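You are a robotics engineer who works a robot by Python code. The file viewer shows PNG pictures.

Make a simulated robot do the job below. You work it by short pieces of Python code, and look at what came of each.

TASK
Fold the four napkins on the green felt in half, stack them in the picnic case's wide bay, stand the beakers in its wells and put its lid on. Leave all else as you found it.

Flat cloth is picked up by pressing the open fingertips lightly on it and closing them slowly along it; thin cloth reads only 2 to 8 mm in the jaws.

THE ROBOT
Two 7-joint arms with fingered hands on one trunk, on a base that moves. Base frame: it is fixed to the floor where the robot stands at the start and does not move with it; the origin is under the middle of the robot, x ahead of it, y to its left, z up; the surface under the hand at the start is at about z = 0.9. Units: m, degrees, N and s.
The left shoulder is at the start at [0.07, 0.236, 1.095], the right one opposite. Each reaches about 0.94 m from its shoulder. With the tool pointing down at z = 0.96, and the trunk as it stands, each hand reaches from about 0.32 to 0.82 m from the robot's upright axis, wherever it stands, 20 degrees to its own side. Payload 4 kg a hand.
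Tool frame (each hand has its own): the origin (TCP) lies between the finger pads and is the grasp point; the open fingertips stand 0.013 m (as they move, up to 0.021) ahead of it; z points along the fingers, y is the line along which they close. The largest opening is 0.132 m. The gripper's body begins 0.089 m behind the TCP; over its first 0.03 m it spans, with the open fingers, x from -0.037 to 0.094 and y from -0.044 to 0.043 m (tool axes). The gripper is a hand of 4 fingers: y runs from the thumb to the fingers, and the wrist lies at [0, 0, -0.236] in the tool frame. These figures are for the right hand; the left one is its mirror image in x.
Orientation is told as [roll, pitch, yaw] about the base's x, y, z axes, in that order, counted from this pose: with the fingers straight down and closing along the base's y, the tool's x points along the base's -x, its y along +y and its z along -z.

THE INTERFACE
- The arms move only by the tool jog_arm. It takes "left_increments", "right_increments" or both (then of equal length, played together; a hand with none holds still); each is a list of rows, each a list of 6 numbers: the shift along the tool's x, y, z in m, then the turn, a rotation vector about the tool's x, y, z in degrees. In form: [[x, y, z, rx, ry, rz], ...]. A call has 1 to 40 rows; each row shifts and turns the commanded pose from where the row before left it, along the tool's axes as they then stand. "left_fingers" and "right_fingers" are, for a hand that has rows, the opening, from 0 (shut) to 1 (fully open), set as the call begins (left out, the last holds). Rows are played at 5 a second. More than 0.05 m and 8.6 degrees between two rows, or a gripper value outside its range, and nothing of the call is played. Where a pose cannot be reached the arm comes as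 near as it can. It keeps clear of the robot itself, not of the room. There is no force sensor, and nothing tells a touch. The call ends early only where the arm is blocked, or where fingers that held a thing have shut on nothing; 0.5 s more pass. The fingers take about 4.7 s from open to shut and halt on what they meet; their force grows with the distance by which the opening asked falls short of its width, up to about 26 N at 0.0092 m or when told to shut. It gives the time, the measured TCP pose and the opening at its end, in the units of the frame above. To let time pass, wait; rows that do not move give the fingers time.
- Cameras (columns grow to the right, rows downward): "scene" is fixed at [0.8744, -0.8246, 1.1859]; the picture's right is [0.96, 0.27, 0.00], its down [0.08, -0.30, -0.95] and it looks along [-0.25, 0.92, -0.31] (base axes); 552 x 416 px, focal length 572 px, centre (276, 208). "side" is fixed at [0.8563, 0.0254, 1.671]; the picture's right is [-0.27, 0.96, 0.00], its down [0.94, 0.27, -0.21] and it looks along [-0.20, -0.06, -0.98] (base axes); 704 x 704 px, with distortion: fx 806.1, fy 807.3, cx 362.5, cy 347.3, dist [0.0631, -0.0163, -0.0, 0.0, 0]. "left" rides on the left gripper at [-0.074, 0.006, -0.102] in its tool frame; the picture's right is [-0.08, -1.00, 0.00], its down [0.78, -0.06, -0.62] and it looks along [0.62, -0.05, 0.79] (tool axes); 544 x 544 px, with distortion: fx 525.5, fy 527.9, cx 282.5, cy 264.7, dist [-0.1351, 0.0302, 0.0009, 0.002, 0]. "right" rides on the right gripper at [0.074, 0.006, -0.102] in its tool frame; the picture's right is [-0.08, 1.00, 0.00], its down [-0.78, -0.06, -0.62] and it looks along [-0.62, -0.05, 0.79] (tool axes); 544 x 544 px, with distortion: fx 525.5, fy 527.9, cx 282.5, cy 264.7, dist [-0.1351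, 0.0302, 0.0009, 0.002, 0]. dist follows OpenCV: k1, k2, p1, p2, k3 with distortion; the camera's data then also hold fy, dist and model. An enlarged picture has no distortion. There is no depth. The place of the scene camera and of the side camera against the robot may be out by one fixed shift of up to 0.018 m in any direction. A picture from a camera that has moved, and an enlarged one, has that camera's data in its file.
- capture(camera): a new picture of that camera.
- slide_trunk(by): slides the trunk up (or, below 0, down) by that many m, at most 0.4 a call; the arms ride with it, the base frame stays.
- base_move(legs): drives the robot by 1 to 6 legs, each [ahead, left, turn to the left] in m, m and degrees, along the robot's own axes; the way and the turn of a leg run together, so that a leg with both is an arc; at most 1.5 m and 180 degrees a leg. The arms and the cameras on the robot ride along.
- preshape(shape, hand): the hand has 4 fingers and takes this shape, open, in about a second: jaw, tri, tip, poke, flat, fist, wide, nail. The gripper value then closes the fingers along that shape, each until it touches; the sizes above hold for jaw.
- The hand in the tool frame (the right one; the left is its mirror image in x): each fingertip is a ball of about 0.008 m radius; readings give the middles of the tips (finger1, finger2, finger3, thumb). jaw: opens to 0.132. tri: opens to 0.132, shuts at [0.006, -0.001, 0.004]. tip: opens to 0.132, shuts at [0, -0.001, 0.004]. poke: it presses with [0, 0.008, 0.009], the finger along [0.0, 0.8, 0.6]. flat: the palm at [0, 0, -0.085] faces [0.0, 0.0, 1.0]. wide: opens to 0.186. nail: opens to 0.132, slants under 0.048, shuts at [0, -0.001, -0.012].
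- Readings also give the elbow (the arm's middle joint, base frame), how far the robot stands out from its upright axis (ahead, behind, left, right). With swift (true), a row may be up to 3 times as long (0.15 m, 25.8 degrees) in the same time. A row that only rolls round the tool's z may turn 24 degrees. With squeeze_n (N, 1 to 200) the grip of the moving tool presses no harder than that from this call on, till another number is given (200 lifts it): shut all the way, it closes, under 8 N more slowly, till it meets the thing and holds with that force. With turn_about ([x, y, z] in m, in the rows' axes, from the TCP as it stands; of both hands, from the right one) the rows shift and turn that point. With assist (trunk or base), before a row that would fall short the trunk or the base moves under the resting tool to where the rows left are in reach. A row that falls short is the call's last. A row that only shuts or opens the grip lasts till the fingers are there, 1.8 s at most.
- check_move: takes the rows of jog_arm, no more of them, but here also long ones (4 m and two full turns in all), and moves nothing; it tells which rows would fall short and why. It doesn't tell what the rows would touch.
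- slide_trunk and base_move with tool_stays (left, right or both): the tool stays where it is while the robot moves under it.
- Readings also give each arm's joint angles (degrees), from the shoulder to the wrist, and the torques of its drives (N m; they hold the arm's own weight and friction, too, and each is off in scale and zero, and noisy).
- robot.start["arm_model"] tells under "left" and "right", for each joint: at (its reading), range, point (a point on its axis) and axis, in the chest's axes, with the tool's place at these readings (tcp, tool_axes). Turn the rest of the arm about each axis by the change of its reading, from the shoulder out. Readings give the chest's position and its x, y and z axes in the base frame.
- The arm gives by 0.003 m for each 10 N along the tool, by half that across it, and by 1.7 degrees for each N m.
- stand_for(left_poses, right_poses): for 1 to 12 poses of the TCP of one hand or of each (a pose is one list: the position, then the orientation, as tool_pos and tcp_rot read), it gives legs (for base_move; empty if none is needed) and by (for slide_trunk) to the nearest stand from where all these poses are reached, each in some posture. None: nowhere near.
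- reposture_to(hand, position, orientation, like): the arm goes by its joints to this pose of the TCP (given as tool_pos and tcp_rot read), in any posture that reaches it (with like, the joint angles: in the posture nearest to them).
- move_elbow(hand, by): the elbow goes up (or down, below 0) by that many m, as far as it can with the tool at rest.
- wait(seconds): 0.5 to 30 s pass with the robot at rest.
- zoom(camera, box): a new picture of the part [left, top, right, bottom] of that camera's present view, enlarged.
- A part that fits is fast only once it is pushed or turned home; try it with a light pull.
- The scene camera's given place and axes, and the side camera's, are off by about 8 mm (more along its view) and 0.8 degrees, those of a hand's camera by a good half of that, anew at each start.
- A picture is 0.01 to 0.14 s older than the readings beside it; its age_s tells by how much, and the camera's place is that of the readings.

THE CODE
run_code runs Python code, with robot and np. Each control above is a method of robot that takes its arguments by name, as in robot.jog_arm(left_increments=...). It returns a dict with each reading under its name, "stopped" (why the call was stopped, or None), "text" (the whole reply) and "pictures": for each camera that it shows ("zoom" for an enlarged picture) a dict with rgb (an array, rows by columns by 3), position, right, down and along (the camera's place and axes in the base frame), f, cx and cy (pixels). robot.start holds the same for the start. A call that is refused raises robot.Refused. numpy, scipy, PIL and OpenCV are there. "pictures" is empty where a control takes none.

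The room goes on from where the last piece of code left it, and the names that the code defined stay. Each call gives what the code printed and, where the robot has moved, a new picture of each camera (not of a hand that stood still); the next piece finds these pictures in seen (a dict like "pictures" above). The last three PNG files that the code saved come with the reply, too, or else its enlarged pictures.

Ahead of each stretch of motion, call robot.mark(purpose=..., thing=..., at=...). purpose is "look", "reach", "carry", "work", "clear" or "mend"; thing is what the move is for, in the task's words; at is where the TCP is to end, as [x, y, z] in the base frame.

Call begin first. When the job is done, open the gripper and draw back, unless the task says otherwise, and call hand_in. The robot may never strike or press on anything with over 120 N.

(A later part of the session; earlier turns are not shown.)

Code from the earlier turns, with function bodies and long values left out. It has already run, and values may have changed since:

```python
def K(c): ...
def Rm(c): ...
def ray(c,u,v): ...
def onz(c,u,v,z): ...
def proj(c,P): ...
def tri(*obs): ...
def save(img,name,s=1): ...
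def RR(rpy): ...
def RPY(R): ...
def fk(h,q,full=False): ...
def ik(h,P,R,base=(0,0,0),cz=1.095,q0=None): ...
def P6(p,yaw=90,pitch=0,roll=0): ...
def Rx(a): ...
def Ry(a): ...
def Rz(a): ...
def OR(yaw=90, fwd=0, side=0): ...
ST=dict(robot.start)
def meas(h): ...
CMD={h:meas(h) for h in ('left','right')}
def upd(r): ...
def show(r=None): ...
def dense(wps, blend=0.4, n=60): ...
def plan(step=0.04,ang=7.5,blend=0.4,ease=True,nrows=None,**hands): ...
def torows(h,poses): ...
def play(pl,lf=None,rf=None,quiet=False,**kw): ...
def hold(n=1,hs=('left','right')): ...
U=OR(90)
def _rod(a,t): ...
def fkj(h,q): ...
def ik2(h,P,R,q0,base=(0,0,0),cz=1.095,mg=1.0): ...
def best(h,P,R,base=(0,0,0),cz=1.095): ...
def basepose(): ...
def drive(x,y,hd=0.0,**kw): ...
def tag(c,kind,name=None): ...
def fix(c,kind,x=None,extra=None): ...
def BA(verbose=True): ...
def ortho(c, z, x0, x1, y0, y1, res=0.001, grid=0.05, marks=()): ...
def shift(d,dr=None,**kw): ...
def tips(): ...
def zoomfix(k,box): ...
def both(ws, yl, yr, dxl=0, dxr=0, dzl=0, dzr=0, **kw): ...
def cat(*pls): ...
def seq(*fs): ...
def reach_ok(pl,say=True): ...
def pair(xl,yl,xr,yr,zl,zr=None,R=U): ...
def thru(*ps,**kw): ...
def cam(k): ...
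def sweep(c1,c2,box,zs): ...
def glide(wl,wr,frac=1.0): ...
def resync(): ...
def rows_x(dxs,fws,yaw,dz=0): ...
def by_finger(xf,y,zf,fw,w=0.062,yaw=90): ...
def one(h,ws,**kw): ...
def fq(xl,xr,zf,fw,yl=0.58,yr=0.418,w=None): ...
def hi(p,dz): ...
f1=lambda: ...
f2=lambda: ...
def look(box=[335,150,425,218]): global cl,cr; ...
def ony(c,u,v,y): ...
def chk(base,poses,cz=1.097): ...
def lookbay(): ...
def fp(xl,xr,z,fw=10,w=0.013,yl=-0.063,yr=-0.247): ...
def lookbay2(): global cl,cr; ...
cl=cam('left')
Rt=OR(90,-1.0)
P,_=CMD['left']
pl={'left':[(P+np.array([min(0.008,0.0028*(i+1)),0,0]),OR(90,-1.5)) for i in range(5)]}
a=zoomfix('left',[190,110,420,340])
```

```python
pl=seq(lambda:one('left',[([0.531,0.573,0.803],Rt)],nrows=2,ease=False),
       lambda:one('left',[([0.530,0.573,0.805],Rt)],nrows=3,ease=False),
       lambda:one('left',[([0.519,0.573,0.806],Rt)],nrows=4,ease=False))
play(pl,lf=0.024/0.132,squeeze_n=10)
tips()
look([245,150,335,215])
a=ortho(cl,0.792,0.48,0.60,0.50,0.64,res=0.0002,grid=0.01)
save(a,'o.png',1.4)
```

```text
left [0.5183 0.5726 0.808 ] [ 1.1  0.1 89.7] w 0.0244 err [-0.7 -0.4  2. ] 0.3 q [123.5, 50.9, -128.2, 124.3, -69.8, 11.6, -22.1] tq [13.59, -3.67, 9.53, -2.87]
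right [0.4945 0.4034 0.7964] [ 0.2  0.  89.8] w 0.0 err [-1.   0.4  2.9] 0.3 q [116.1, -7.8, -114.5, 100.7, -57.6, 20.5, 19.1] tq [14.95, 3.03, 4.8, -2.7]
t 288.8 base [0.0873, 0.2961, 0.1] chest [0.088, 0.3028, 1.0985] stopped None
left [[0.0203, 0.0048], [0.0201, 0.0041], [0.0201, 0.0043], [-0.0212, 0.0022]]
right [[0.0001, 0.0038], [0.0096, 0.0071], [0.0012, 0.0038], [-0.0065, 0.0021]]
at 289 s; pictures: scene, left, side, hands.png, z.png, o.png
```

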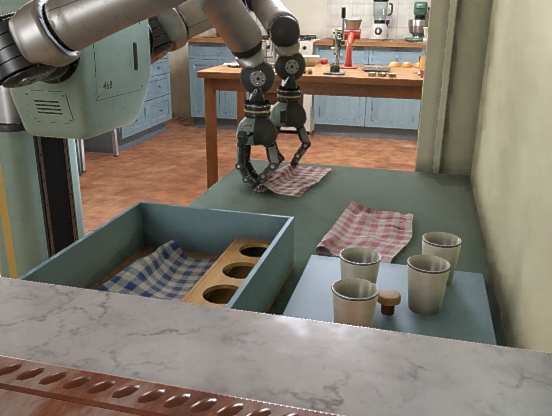

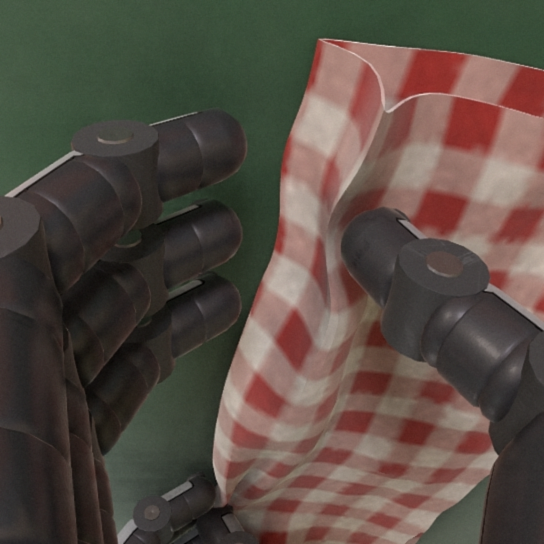

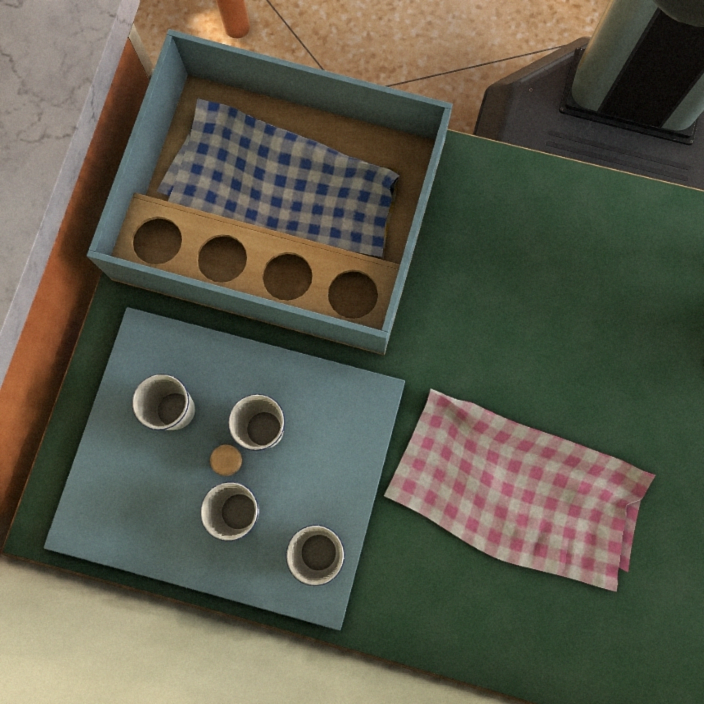

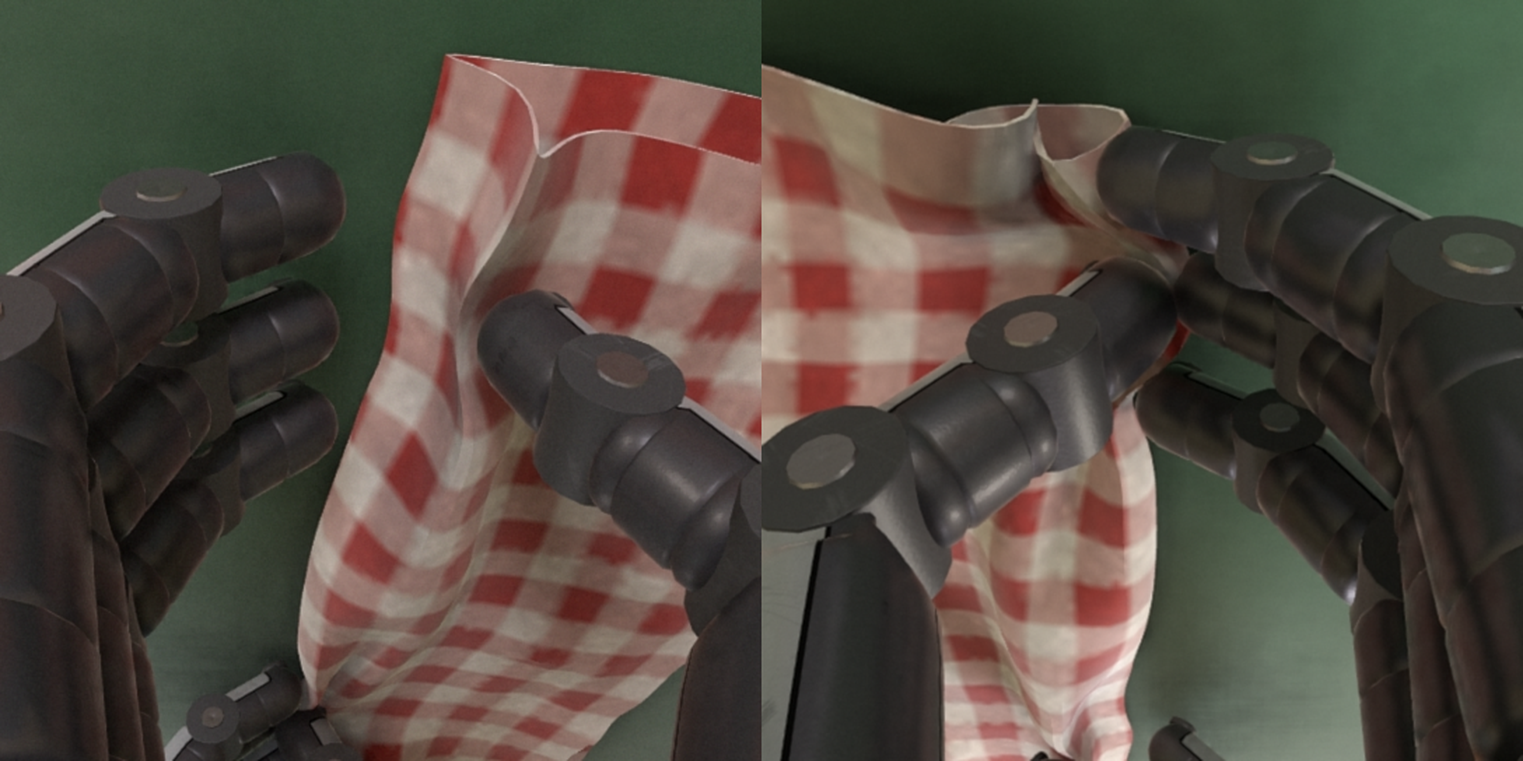

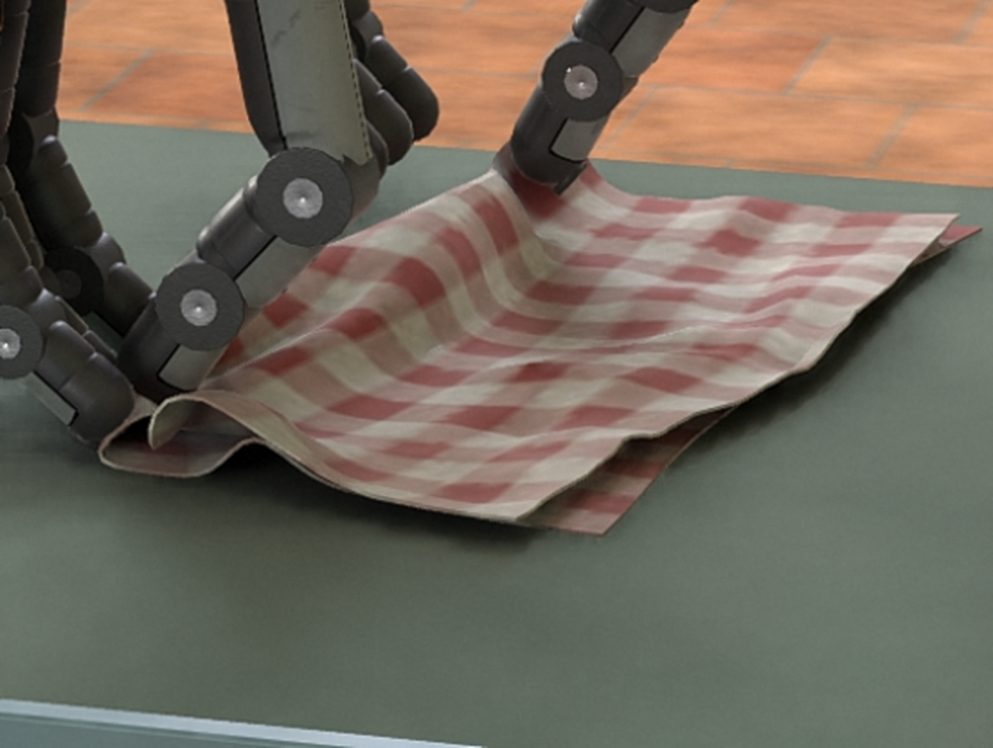

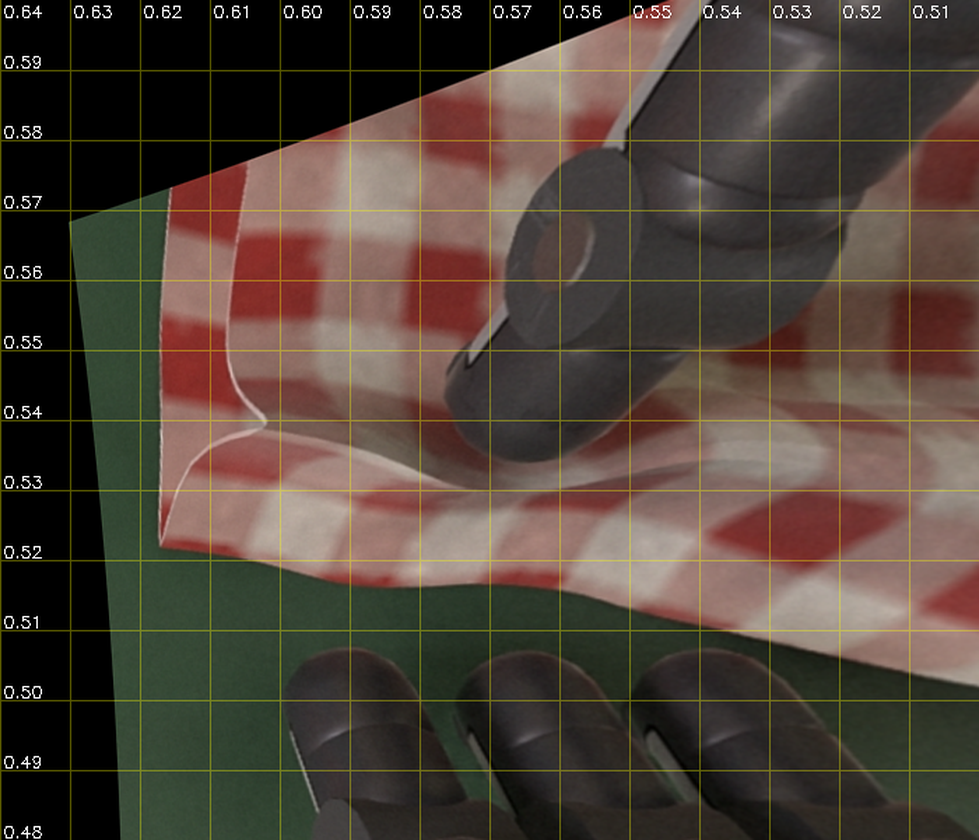

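```python
R2=OR(90,-2.0)
pl=seq(lambda:one('left',[([0.519,0.573,0.7935],R2)],nrows=2,ease=False),
       lambda:one('left',[([0.531,0.573,0.7935],R2)],nrows=3,ease=False))
play(pl)
tips()
look([245,150,335,215])
a=zoomfix('left',[190,10,460,400]);save(a['rgb'],'zz.png',1.6)
```

```text
left [0.5301 0.5728 0.7968] [ 2.   0.1 90.1] w 0.0248 err [-0.9 -0.2  3.3] 0.1 q [121.0, 49.3, -128.4, 120.6, -69.0, 11.8, -23.6] tq [13.63, -2.8, 9.35, -2.63]
right [0.4945 0.4034 0.7964] [ 0.2 -0.1 89.8] w 0.0 err [-1.   0.4  2.9] 0.3 q [116.1, -7.9, -114.5, 100.7, -57.6, 20.5, 19.1] tq [14.99, 2.94, 4.92, -2.35]
t 290.3 base [0.0873, 0.2961, 0.1] chest [0.0878, 0.3027, 1.0985] stopped None
left [[0.0203, 0.0048], [0.0201, 0.0041], [0.0201, 0.0043], [-0.0212, 0.0022]]
right [[0.0001, 0.0038], [0.0096, 0.0071], [0.0012, 0.0038], [-0.0065, 0.0021]]
at 290 s; pictures: scene, left, side, hands.png, z.png, zz.png
```

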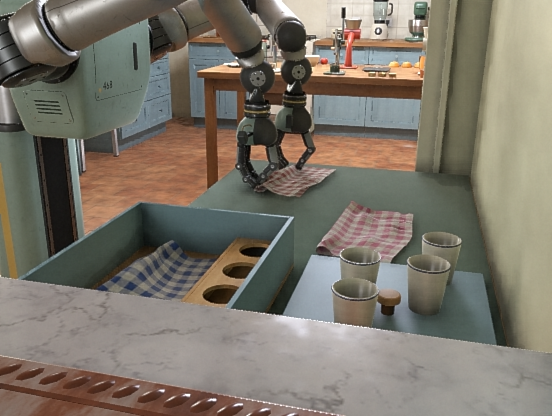

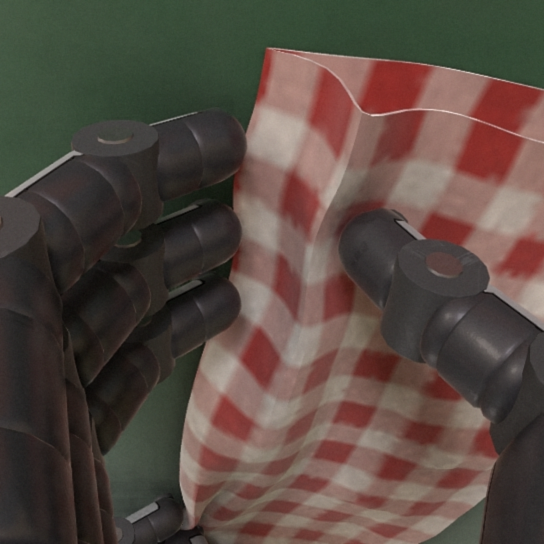

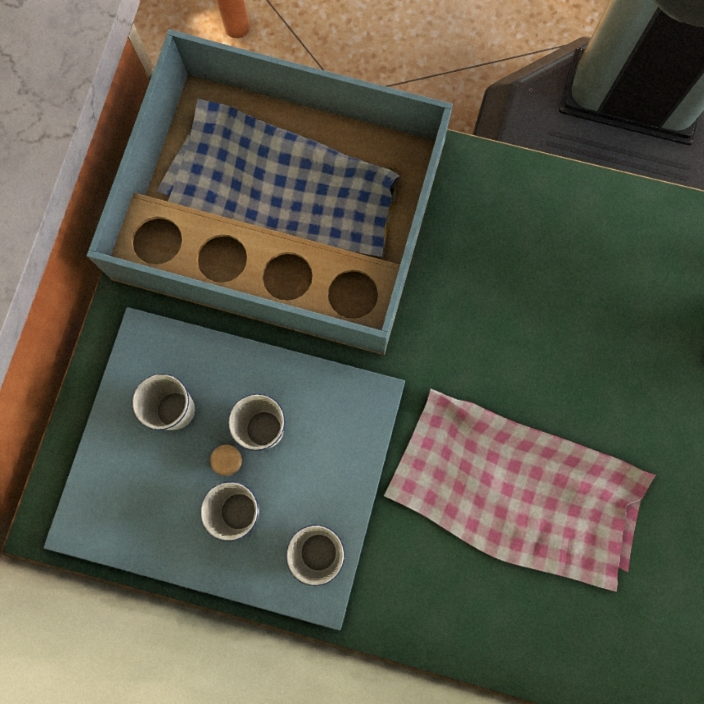

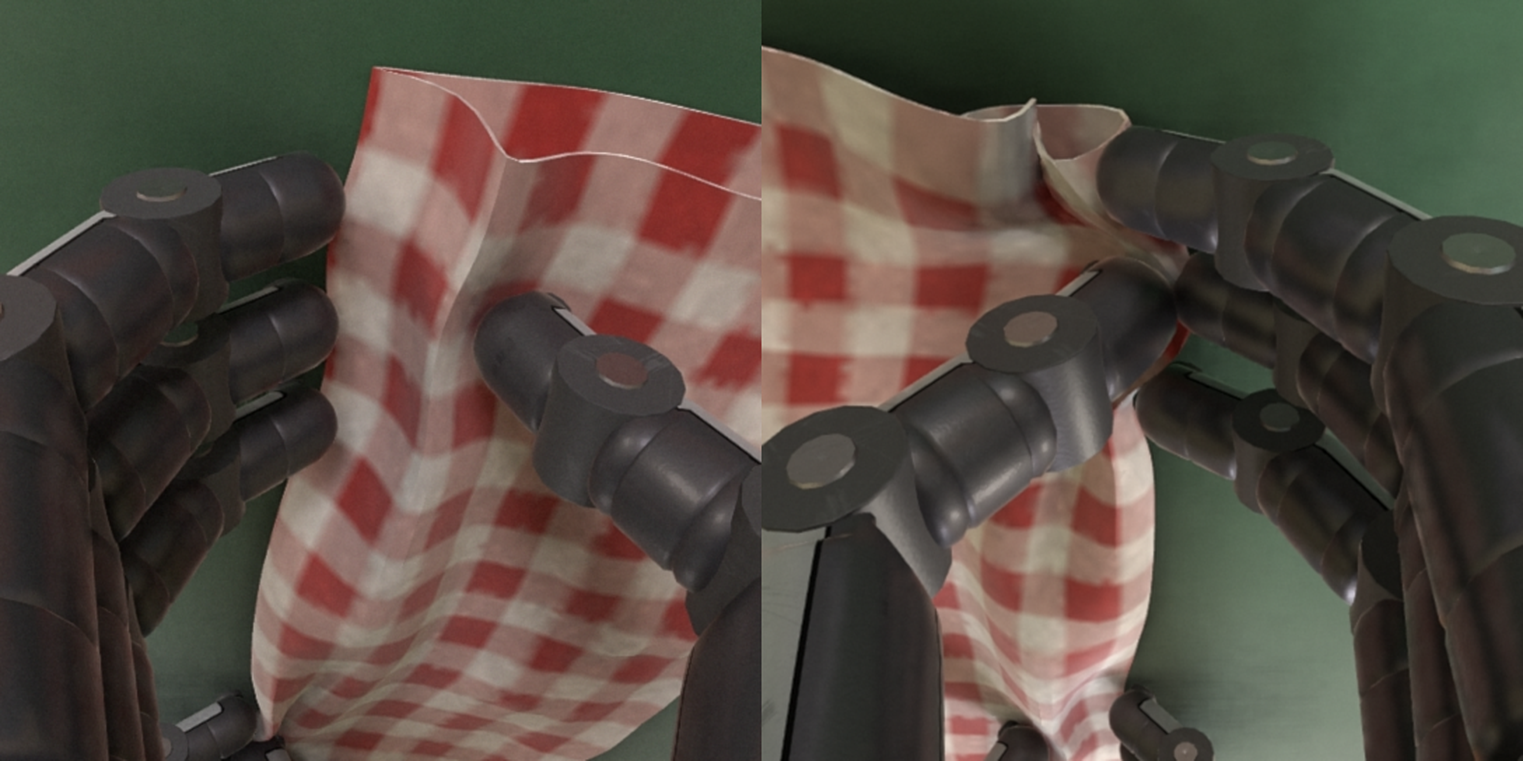

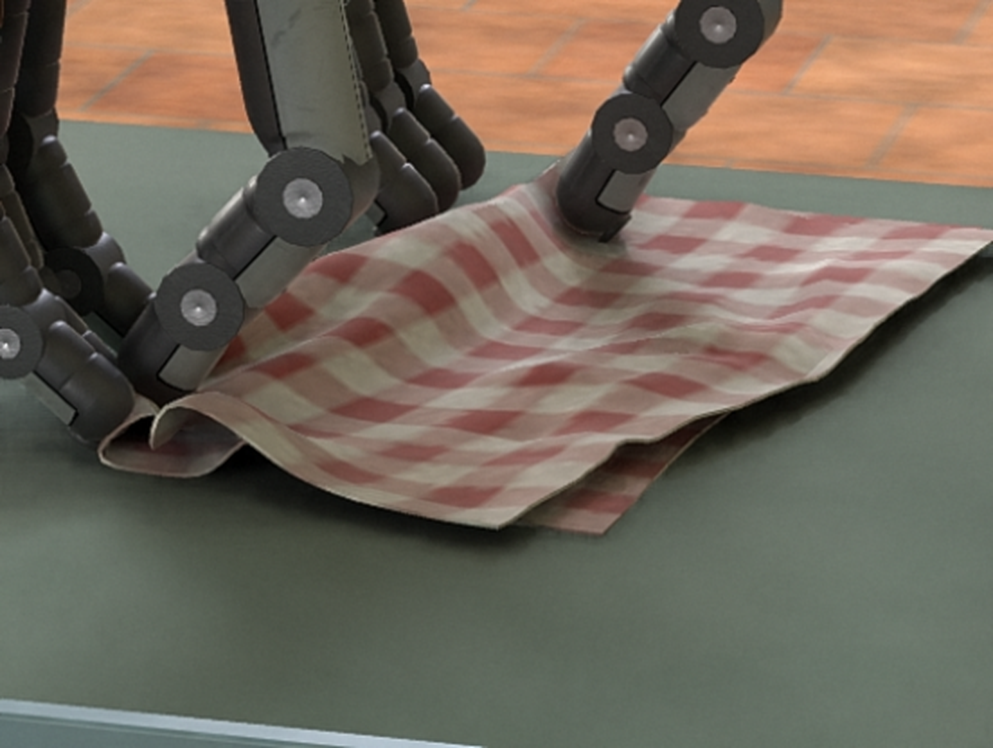

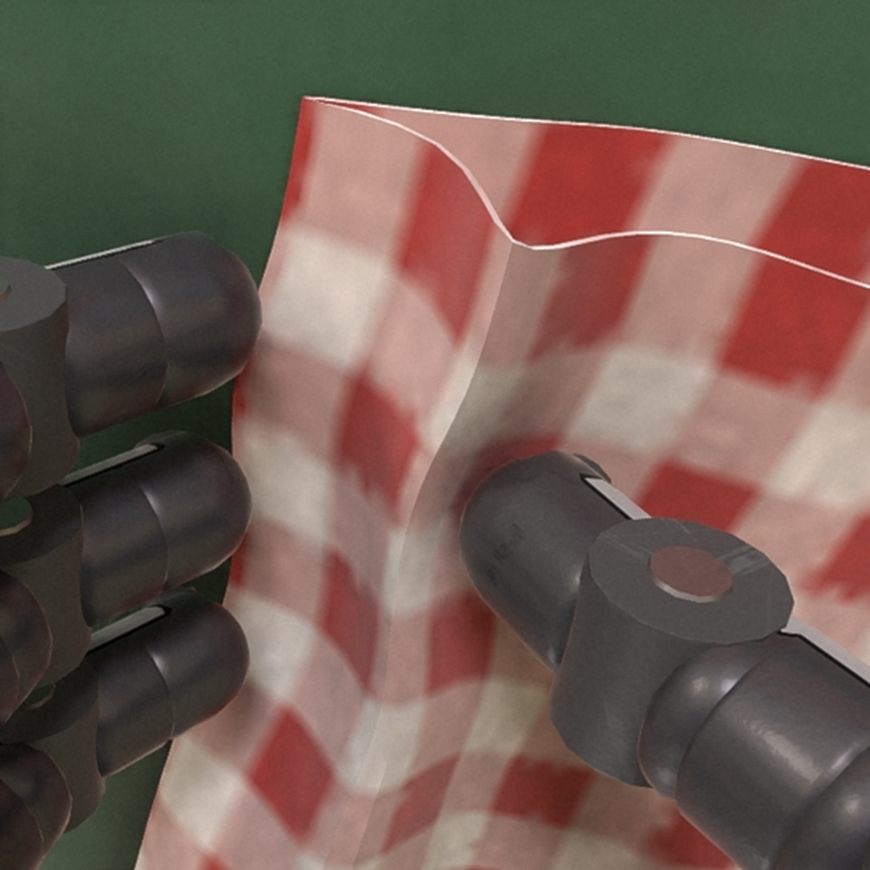

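```python
show()
print(CMD)
import inspect
look([245,150,335,215])
```

```text
left [0.5301 0.5728 0.7968] [ 2.   0.1 90.1] w 0.0248 err [-0.9 -0.2  3.3] 0.1 q [121.0, 49.3, -128.4, 120.6, -69.0, 11.8, -23.6] tq [13.63, -2.8, 9.35, -2.63]
right [0.4945 0.4034 0.7964] [ 0.2 -0.1 89.8] w 0.0 err [-1.   0.4  2.9] 0.3 q [116.1, -7.9, -114.5, 100.7, -57.6, 20.5, 19.1] tq [14.99, 2.94, 4.92, -2.35]
t 290.3 base [0.0873, 0.2961, 0.1] chest [0.0878, 0.3027, 1.0985] stopped None
{'left': (array([0.531 , 0.573 , 0.7935]), array([[-0.    , -0.9994, -0.0349],
       [-1.    ,  0.    ,  0.    ],
       [ 0.    ,  0.0349, -0.9994]])), 'right': (array([0.4955, 0.403 , 0.7935]), array([[-0., -1.,  0.],
       [-1.,  0.,  0.],
       [ 0.,  0., -1.]]))}
at 290 s; pictures: hands.png, z.png
```

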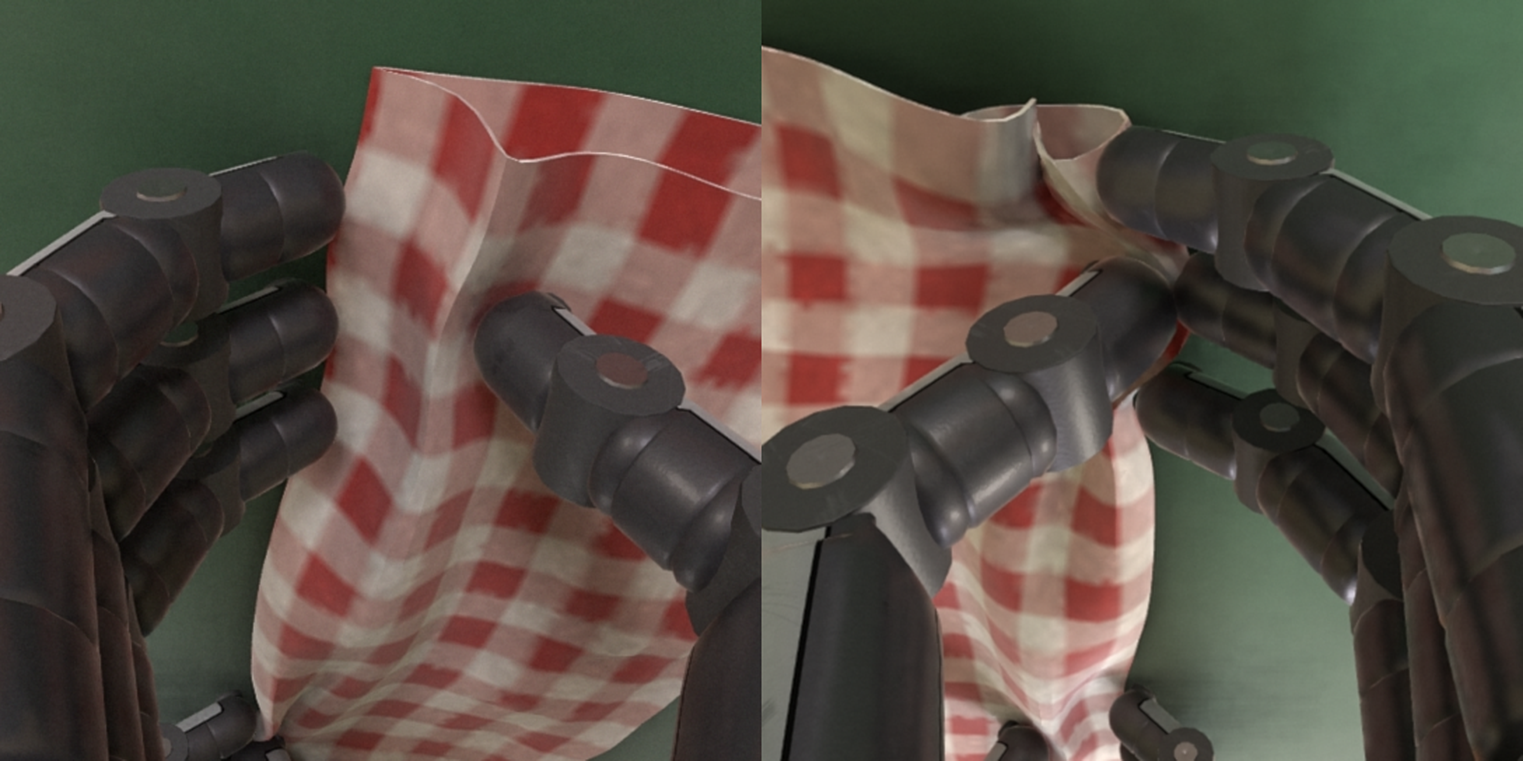

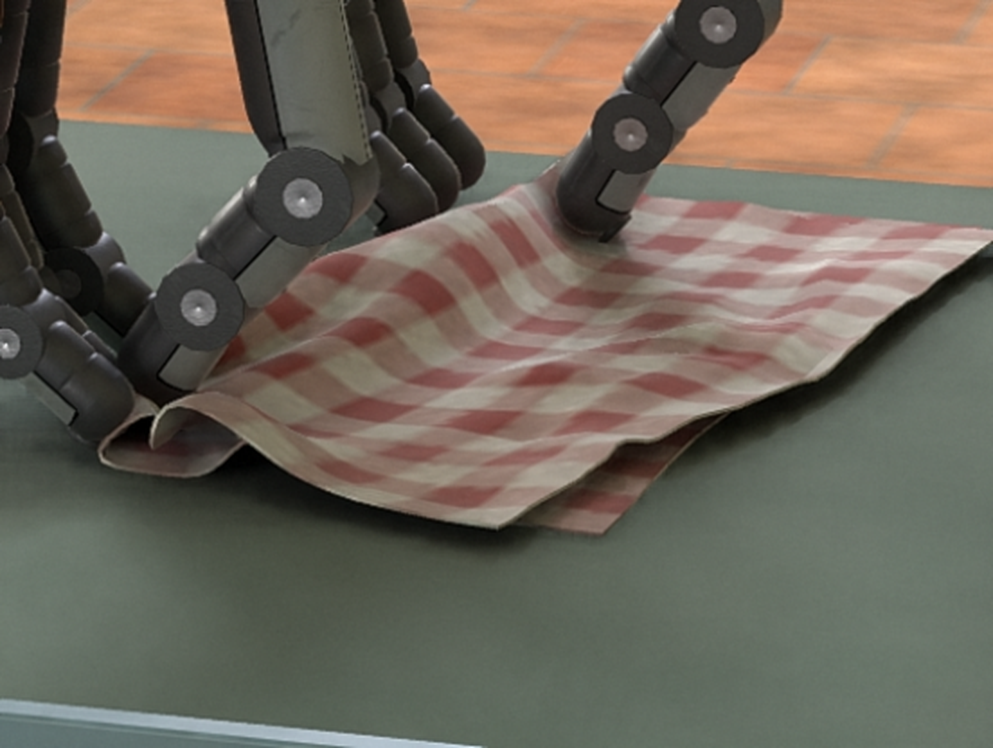

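```python
tips()
P,R=CMD['left']
robot.mark(purpose='reach',thing='red napkin',at=[float(P[0]+0.0125),float(P[1]),float(P[2])])
rows=[(P+np.array([min(0.0028*(i+1),0.0125),0,0]),R) for i in range(7)]
try:
    play({'left':rows},lf=0.0,squeeze_n=10)
except RuntimeError as e:
    print(e)
tips()
ft=np.array(ST['left_fingertips']);print(ft)
look([245,150,335,215])
```

```text
left [[0.0203, 0.0048], [0.0201, 0.0041], [0.0201, 0.0043], [-0.0212, 0.0022]]
right [[0.0001, 0.0038], [0.0096, 0.0071], [0.0012, 0.0038], [-0.0065, 0.0021]]
left [0.5423 0.5724 0.7973] [ 2.   0.1 90.1] w 0.0 err [-1.2 -0.6  3.8] 0.1 q [120.4, 48.1, -128.1, 117.9, -68.9, 12.6, -24.9] tq [12.4, -3.04, 7.89, -3.17]
right [0.4945 0.4034 0.7964] [ 0.2 -0.1 89.8] w 0.0 err [-1.   0.4  2.9] 0.3 q [116.1, -7.9, -114.5, 100.6, -57.6, 20.5, 19.1] tq [15.38, 3.33, 5.14, -2.39]
t 292.2 base [0.0873, 0.2961, 0.1] chest [0.0874, 0.3025, 1.0985] stopped None
left [[0.0034, 0.0042], [0.0093, 0.006], [0.0047, 0.0052], [-0.0081, 0.0043]]
right [[0.0001, 0.0038], [0.0096, 0.0071], [0.0012, 0.0038], [-0.0065, 0.0021]]
[[-0.0233  0.0034  0.0042]
 [ 0.0003  0.0093  0.006 ]
 [ 0.0229  0.0047  0.0052]
 [-0.0003 -0.0081  0.0043]]
at 292 s; pictures: scene, left, side, hands.png, z.png
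```

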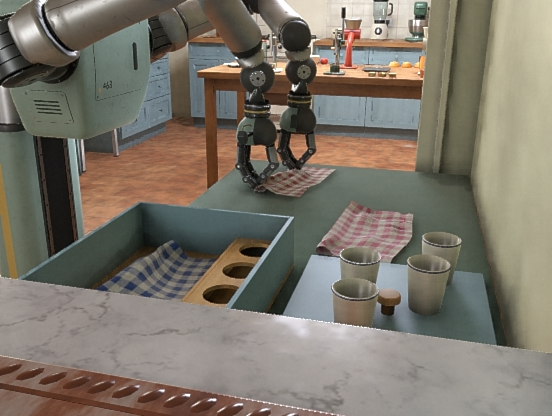

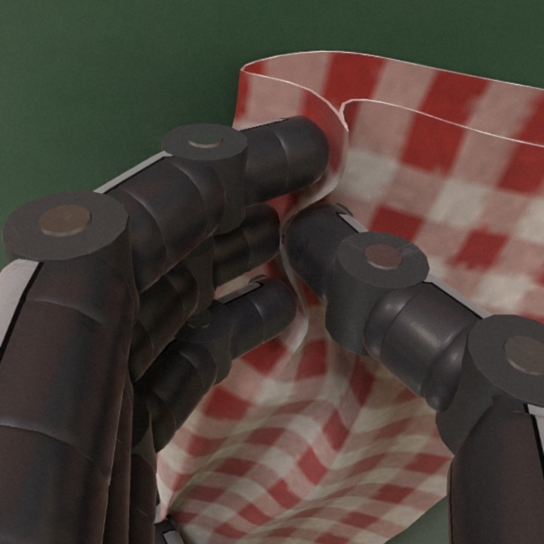

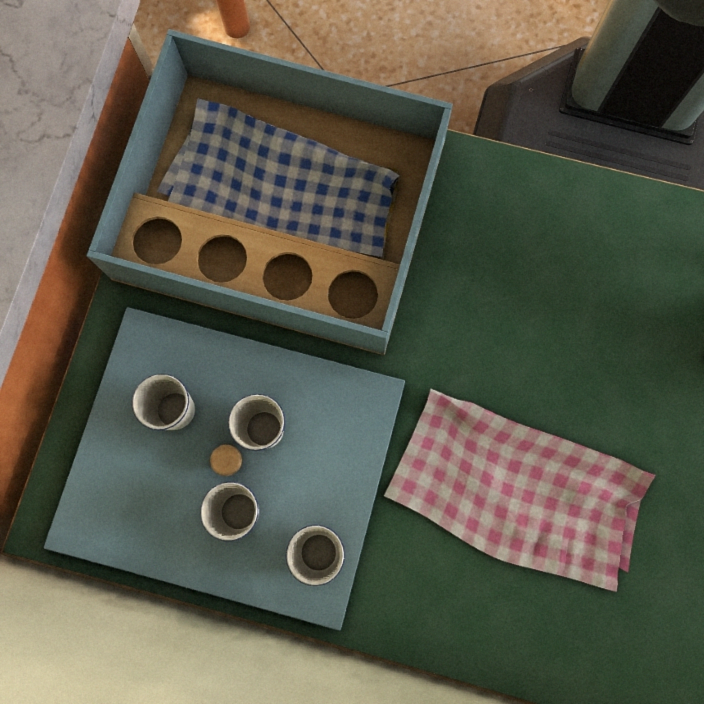

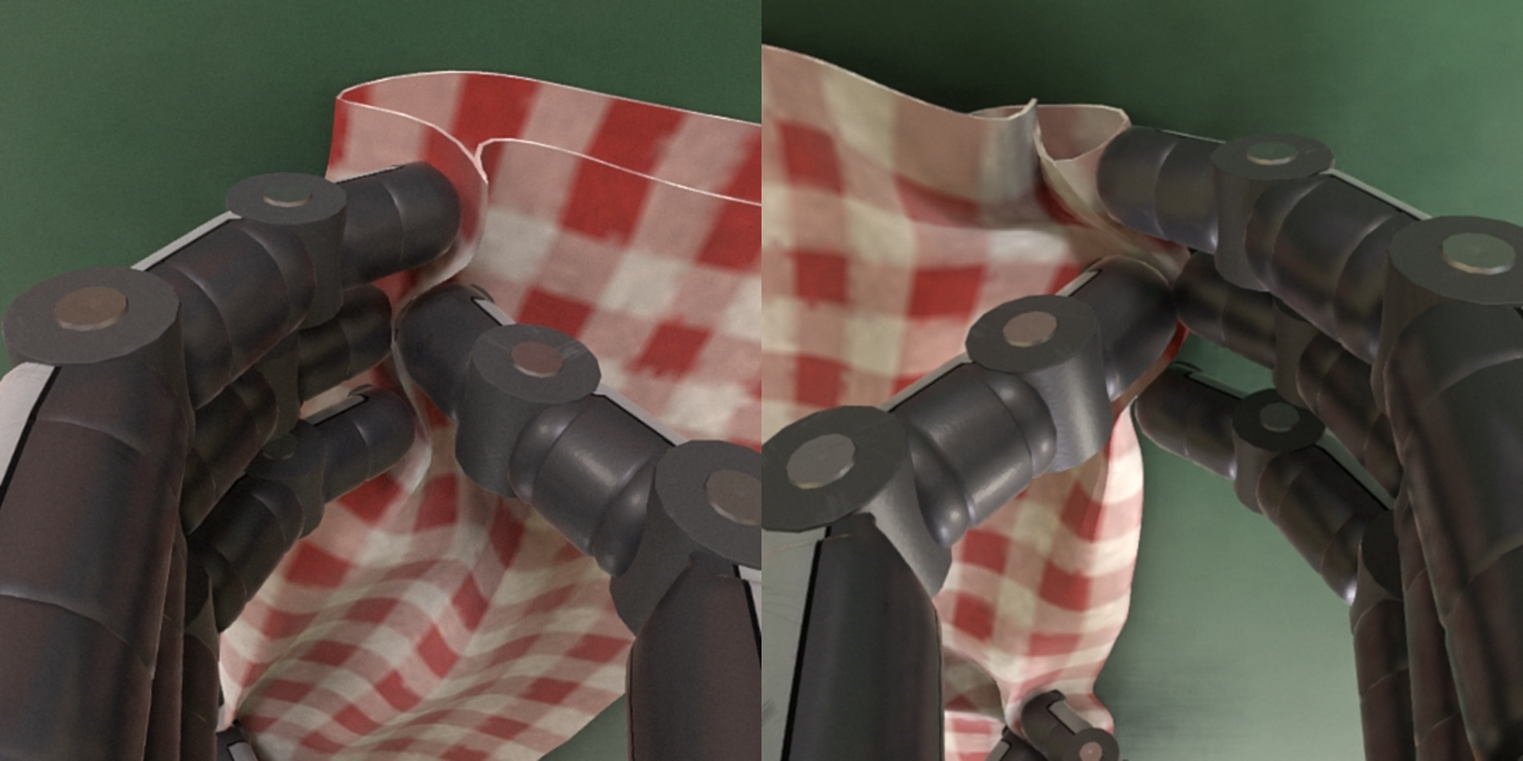

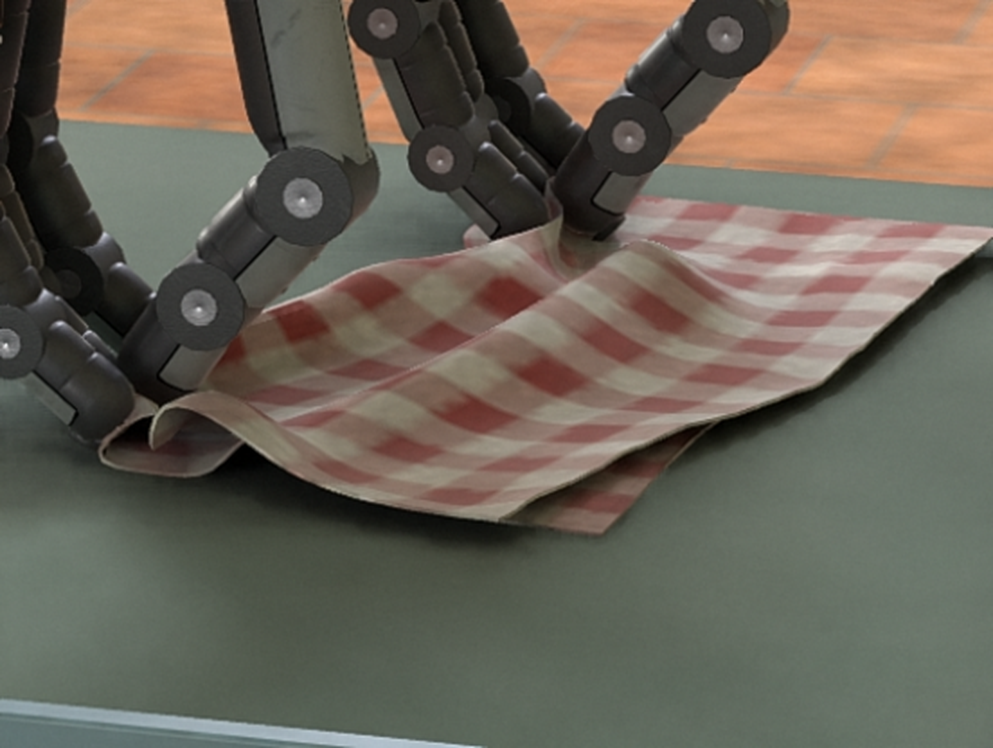

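```python
robot.mark(purpose='carry',thing='red napkin',at=[0.54,0.573,0.83])
pl=seq(lambda:shift([0,0,0.012],nrows=4,ease=False),
       lambda:plan(left=[([0.541,0.573,0.828],U)],right=[([0.506,0.402,0.828],U)],nrows=3,ease=False))
try:
    play(pl)
except RuntimeError as e:
    print(e)
tips()
look([235,130,345,215])
```

```text
left [0.5406 0.5725 0.8296] [ 0.2  0.3 89.9] w 0.0 err [-0.4 -0.5  1.6] 0.4 q [125.5, 49.6, -127.3, 120.9, -70.8, 14.5, -23.8] tq [13.43, -3.73, 9.59, -3.15]
right [0.5061 0.4018 0.8286] [ 0.1  0.  89.8] w 0.0 err [ 0.1 -0.2  0.6] 0.2 q [119.3, -6.5, -112.5, 99.8, -59.5, 24.3, 17.4] tq [16.62, 3.71, 7.33, -3.34]
t 294.4 base [0.0873, 0.2961, 0.1] chest [0.0889, 0.3029, 1.0981] stopped None
left [[0.0007, 0.0027], [0.0102, 0.0063], [0.0007, 0.0046], [-0.0071, 0.0027]]
right [[-0.0006, 0.0041], [0.0093, 0.0072], [0.0012, 0.0038], [-0.0065, 0.0021]]
at 294 s; pictures: scene, right, left, side, hands.png, z.png
```

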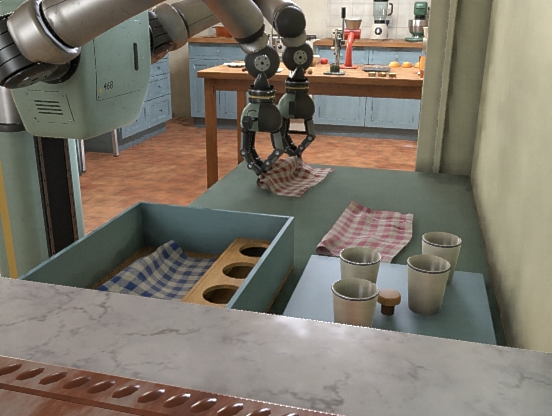

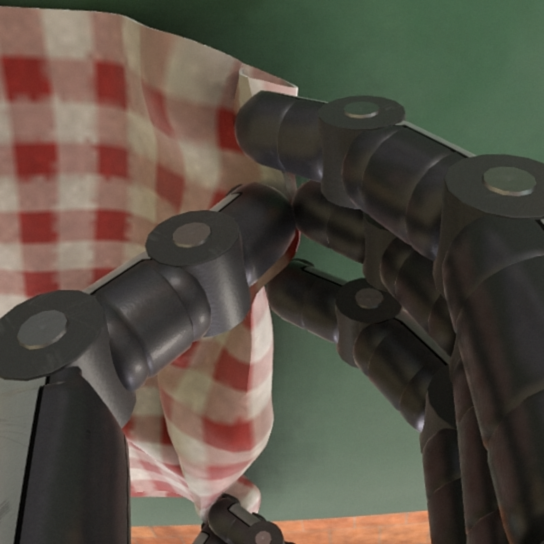

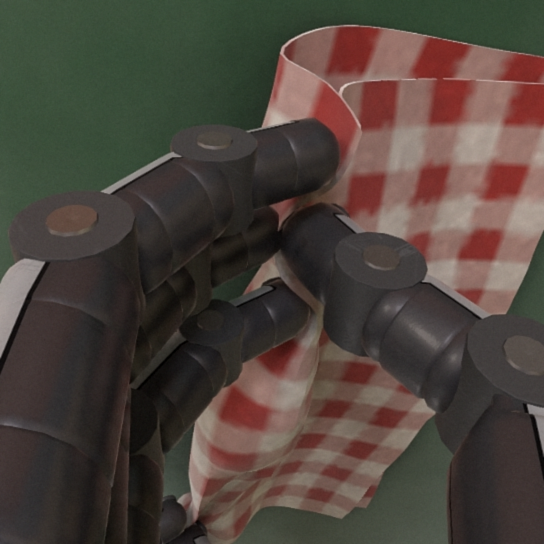

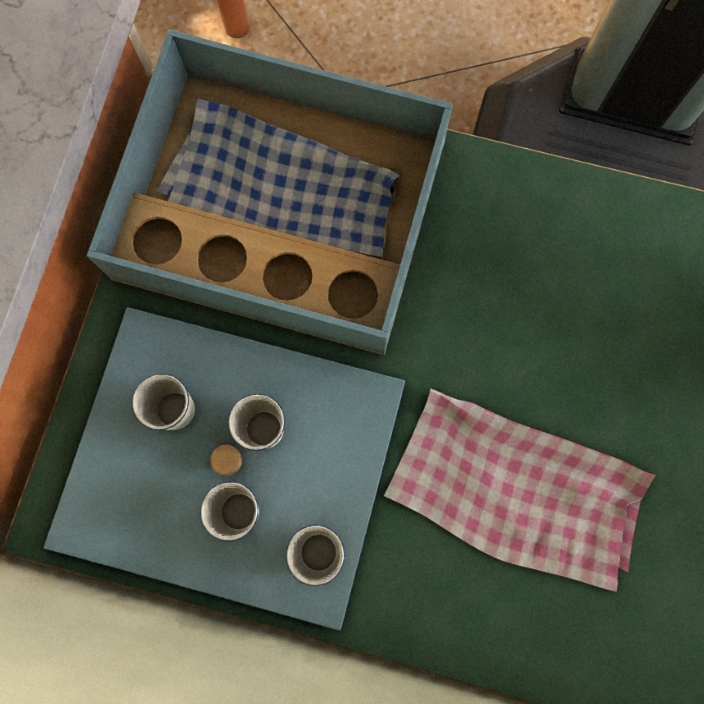

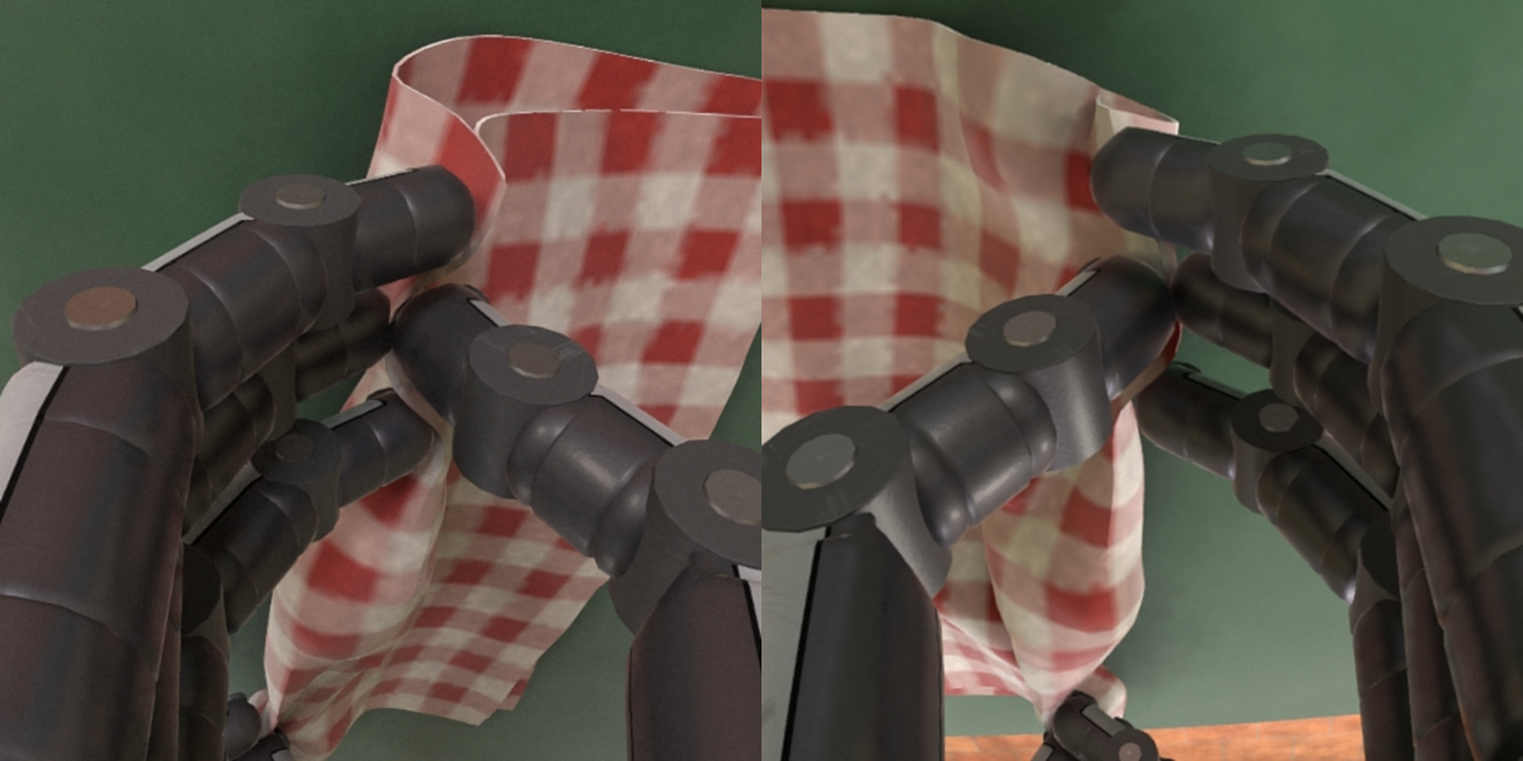

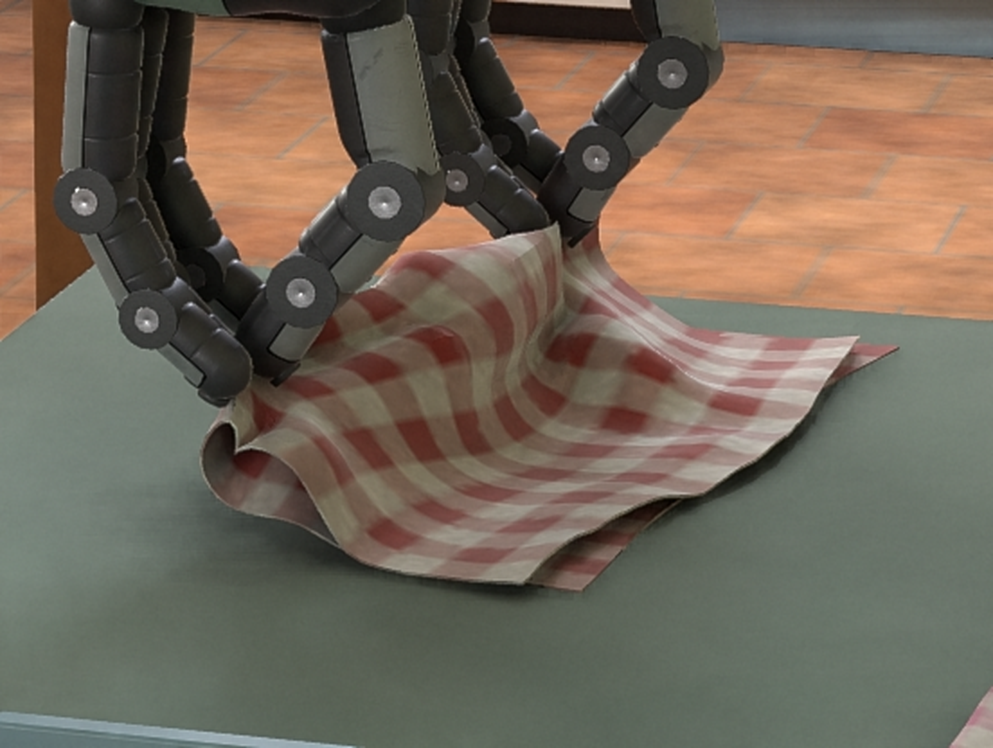

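```python
robot.mark(purpose='carry',thing='red napkin',at=[0.57,0.574,1.025])
pl=plan(left=[([0.555,0.574,0.88],U),([0.57,0.574,0.94],U),([0.57,0.574,1.025],U)],right=[([0.545,0.402,0.88],U),([0.57,0.402,0.94],U),([0.57,0.402,1.025],U)],step=0.02)
print(len(pl['left']),reach_ok(pl))
try:
    play(pl)
except RuntimeError as e:
    print(e)
tips()
look([235,50,365,175])
```

```text
12 True
left [0.5688 0.5727 1.0267] [ 0.  -0.1 89.8] w 0.0 err [-1.2 -1.3  1.7] 0.2 q [151.3, 37.3, -133.7, 106.6, -78.2, 42.9, -35.0] tq [13.15, -3.56, 8.52, -6.32]
right [0.5694 0.4017 1.0254] [ 0.1  0.1 89.8] w 0.0 err [-0.6 -0.3  0.4] 0.2 q [138.1, -8.8, -113.2, 77.9, -70.2, 52.7, -3.6] tq [15.93, 7.73, 5.08, -5.79]
t 297.9 base [0.0873, 0.2961, 0.1] chest [0.089, 0.3029, 1.0992] stopped None
left [[0.0007, 0.0027], [0.0102, 0.0063], [-0.0007, 0.0031], [-0.0062, 0.003]]
right [[-0.0006, 0.0041], [0.0093, 0.0072], [0.0012, 0.0038], [-0.0065, 0.0021]]
at 299 s; pictures: scene, right, left, side, hands.png, z.png
```

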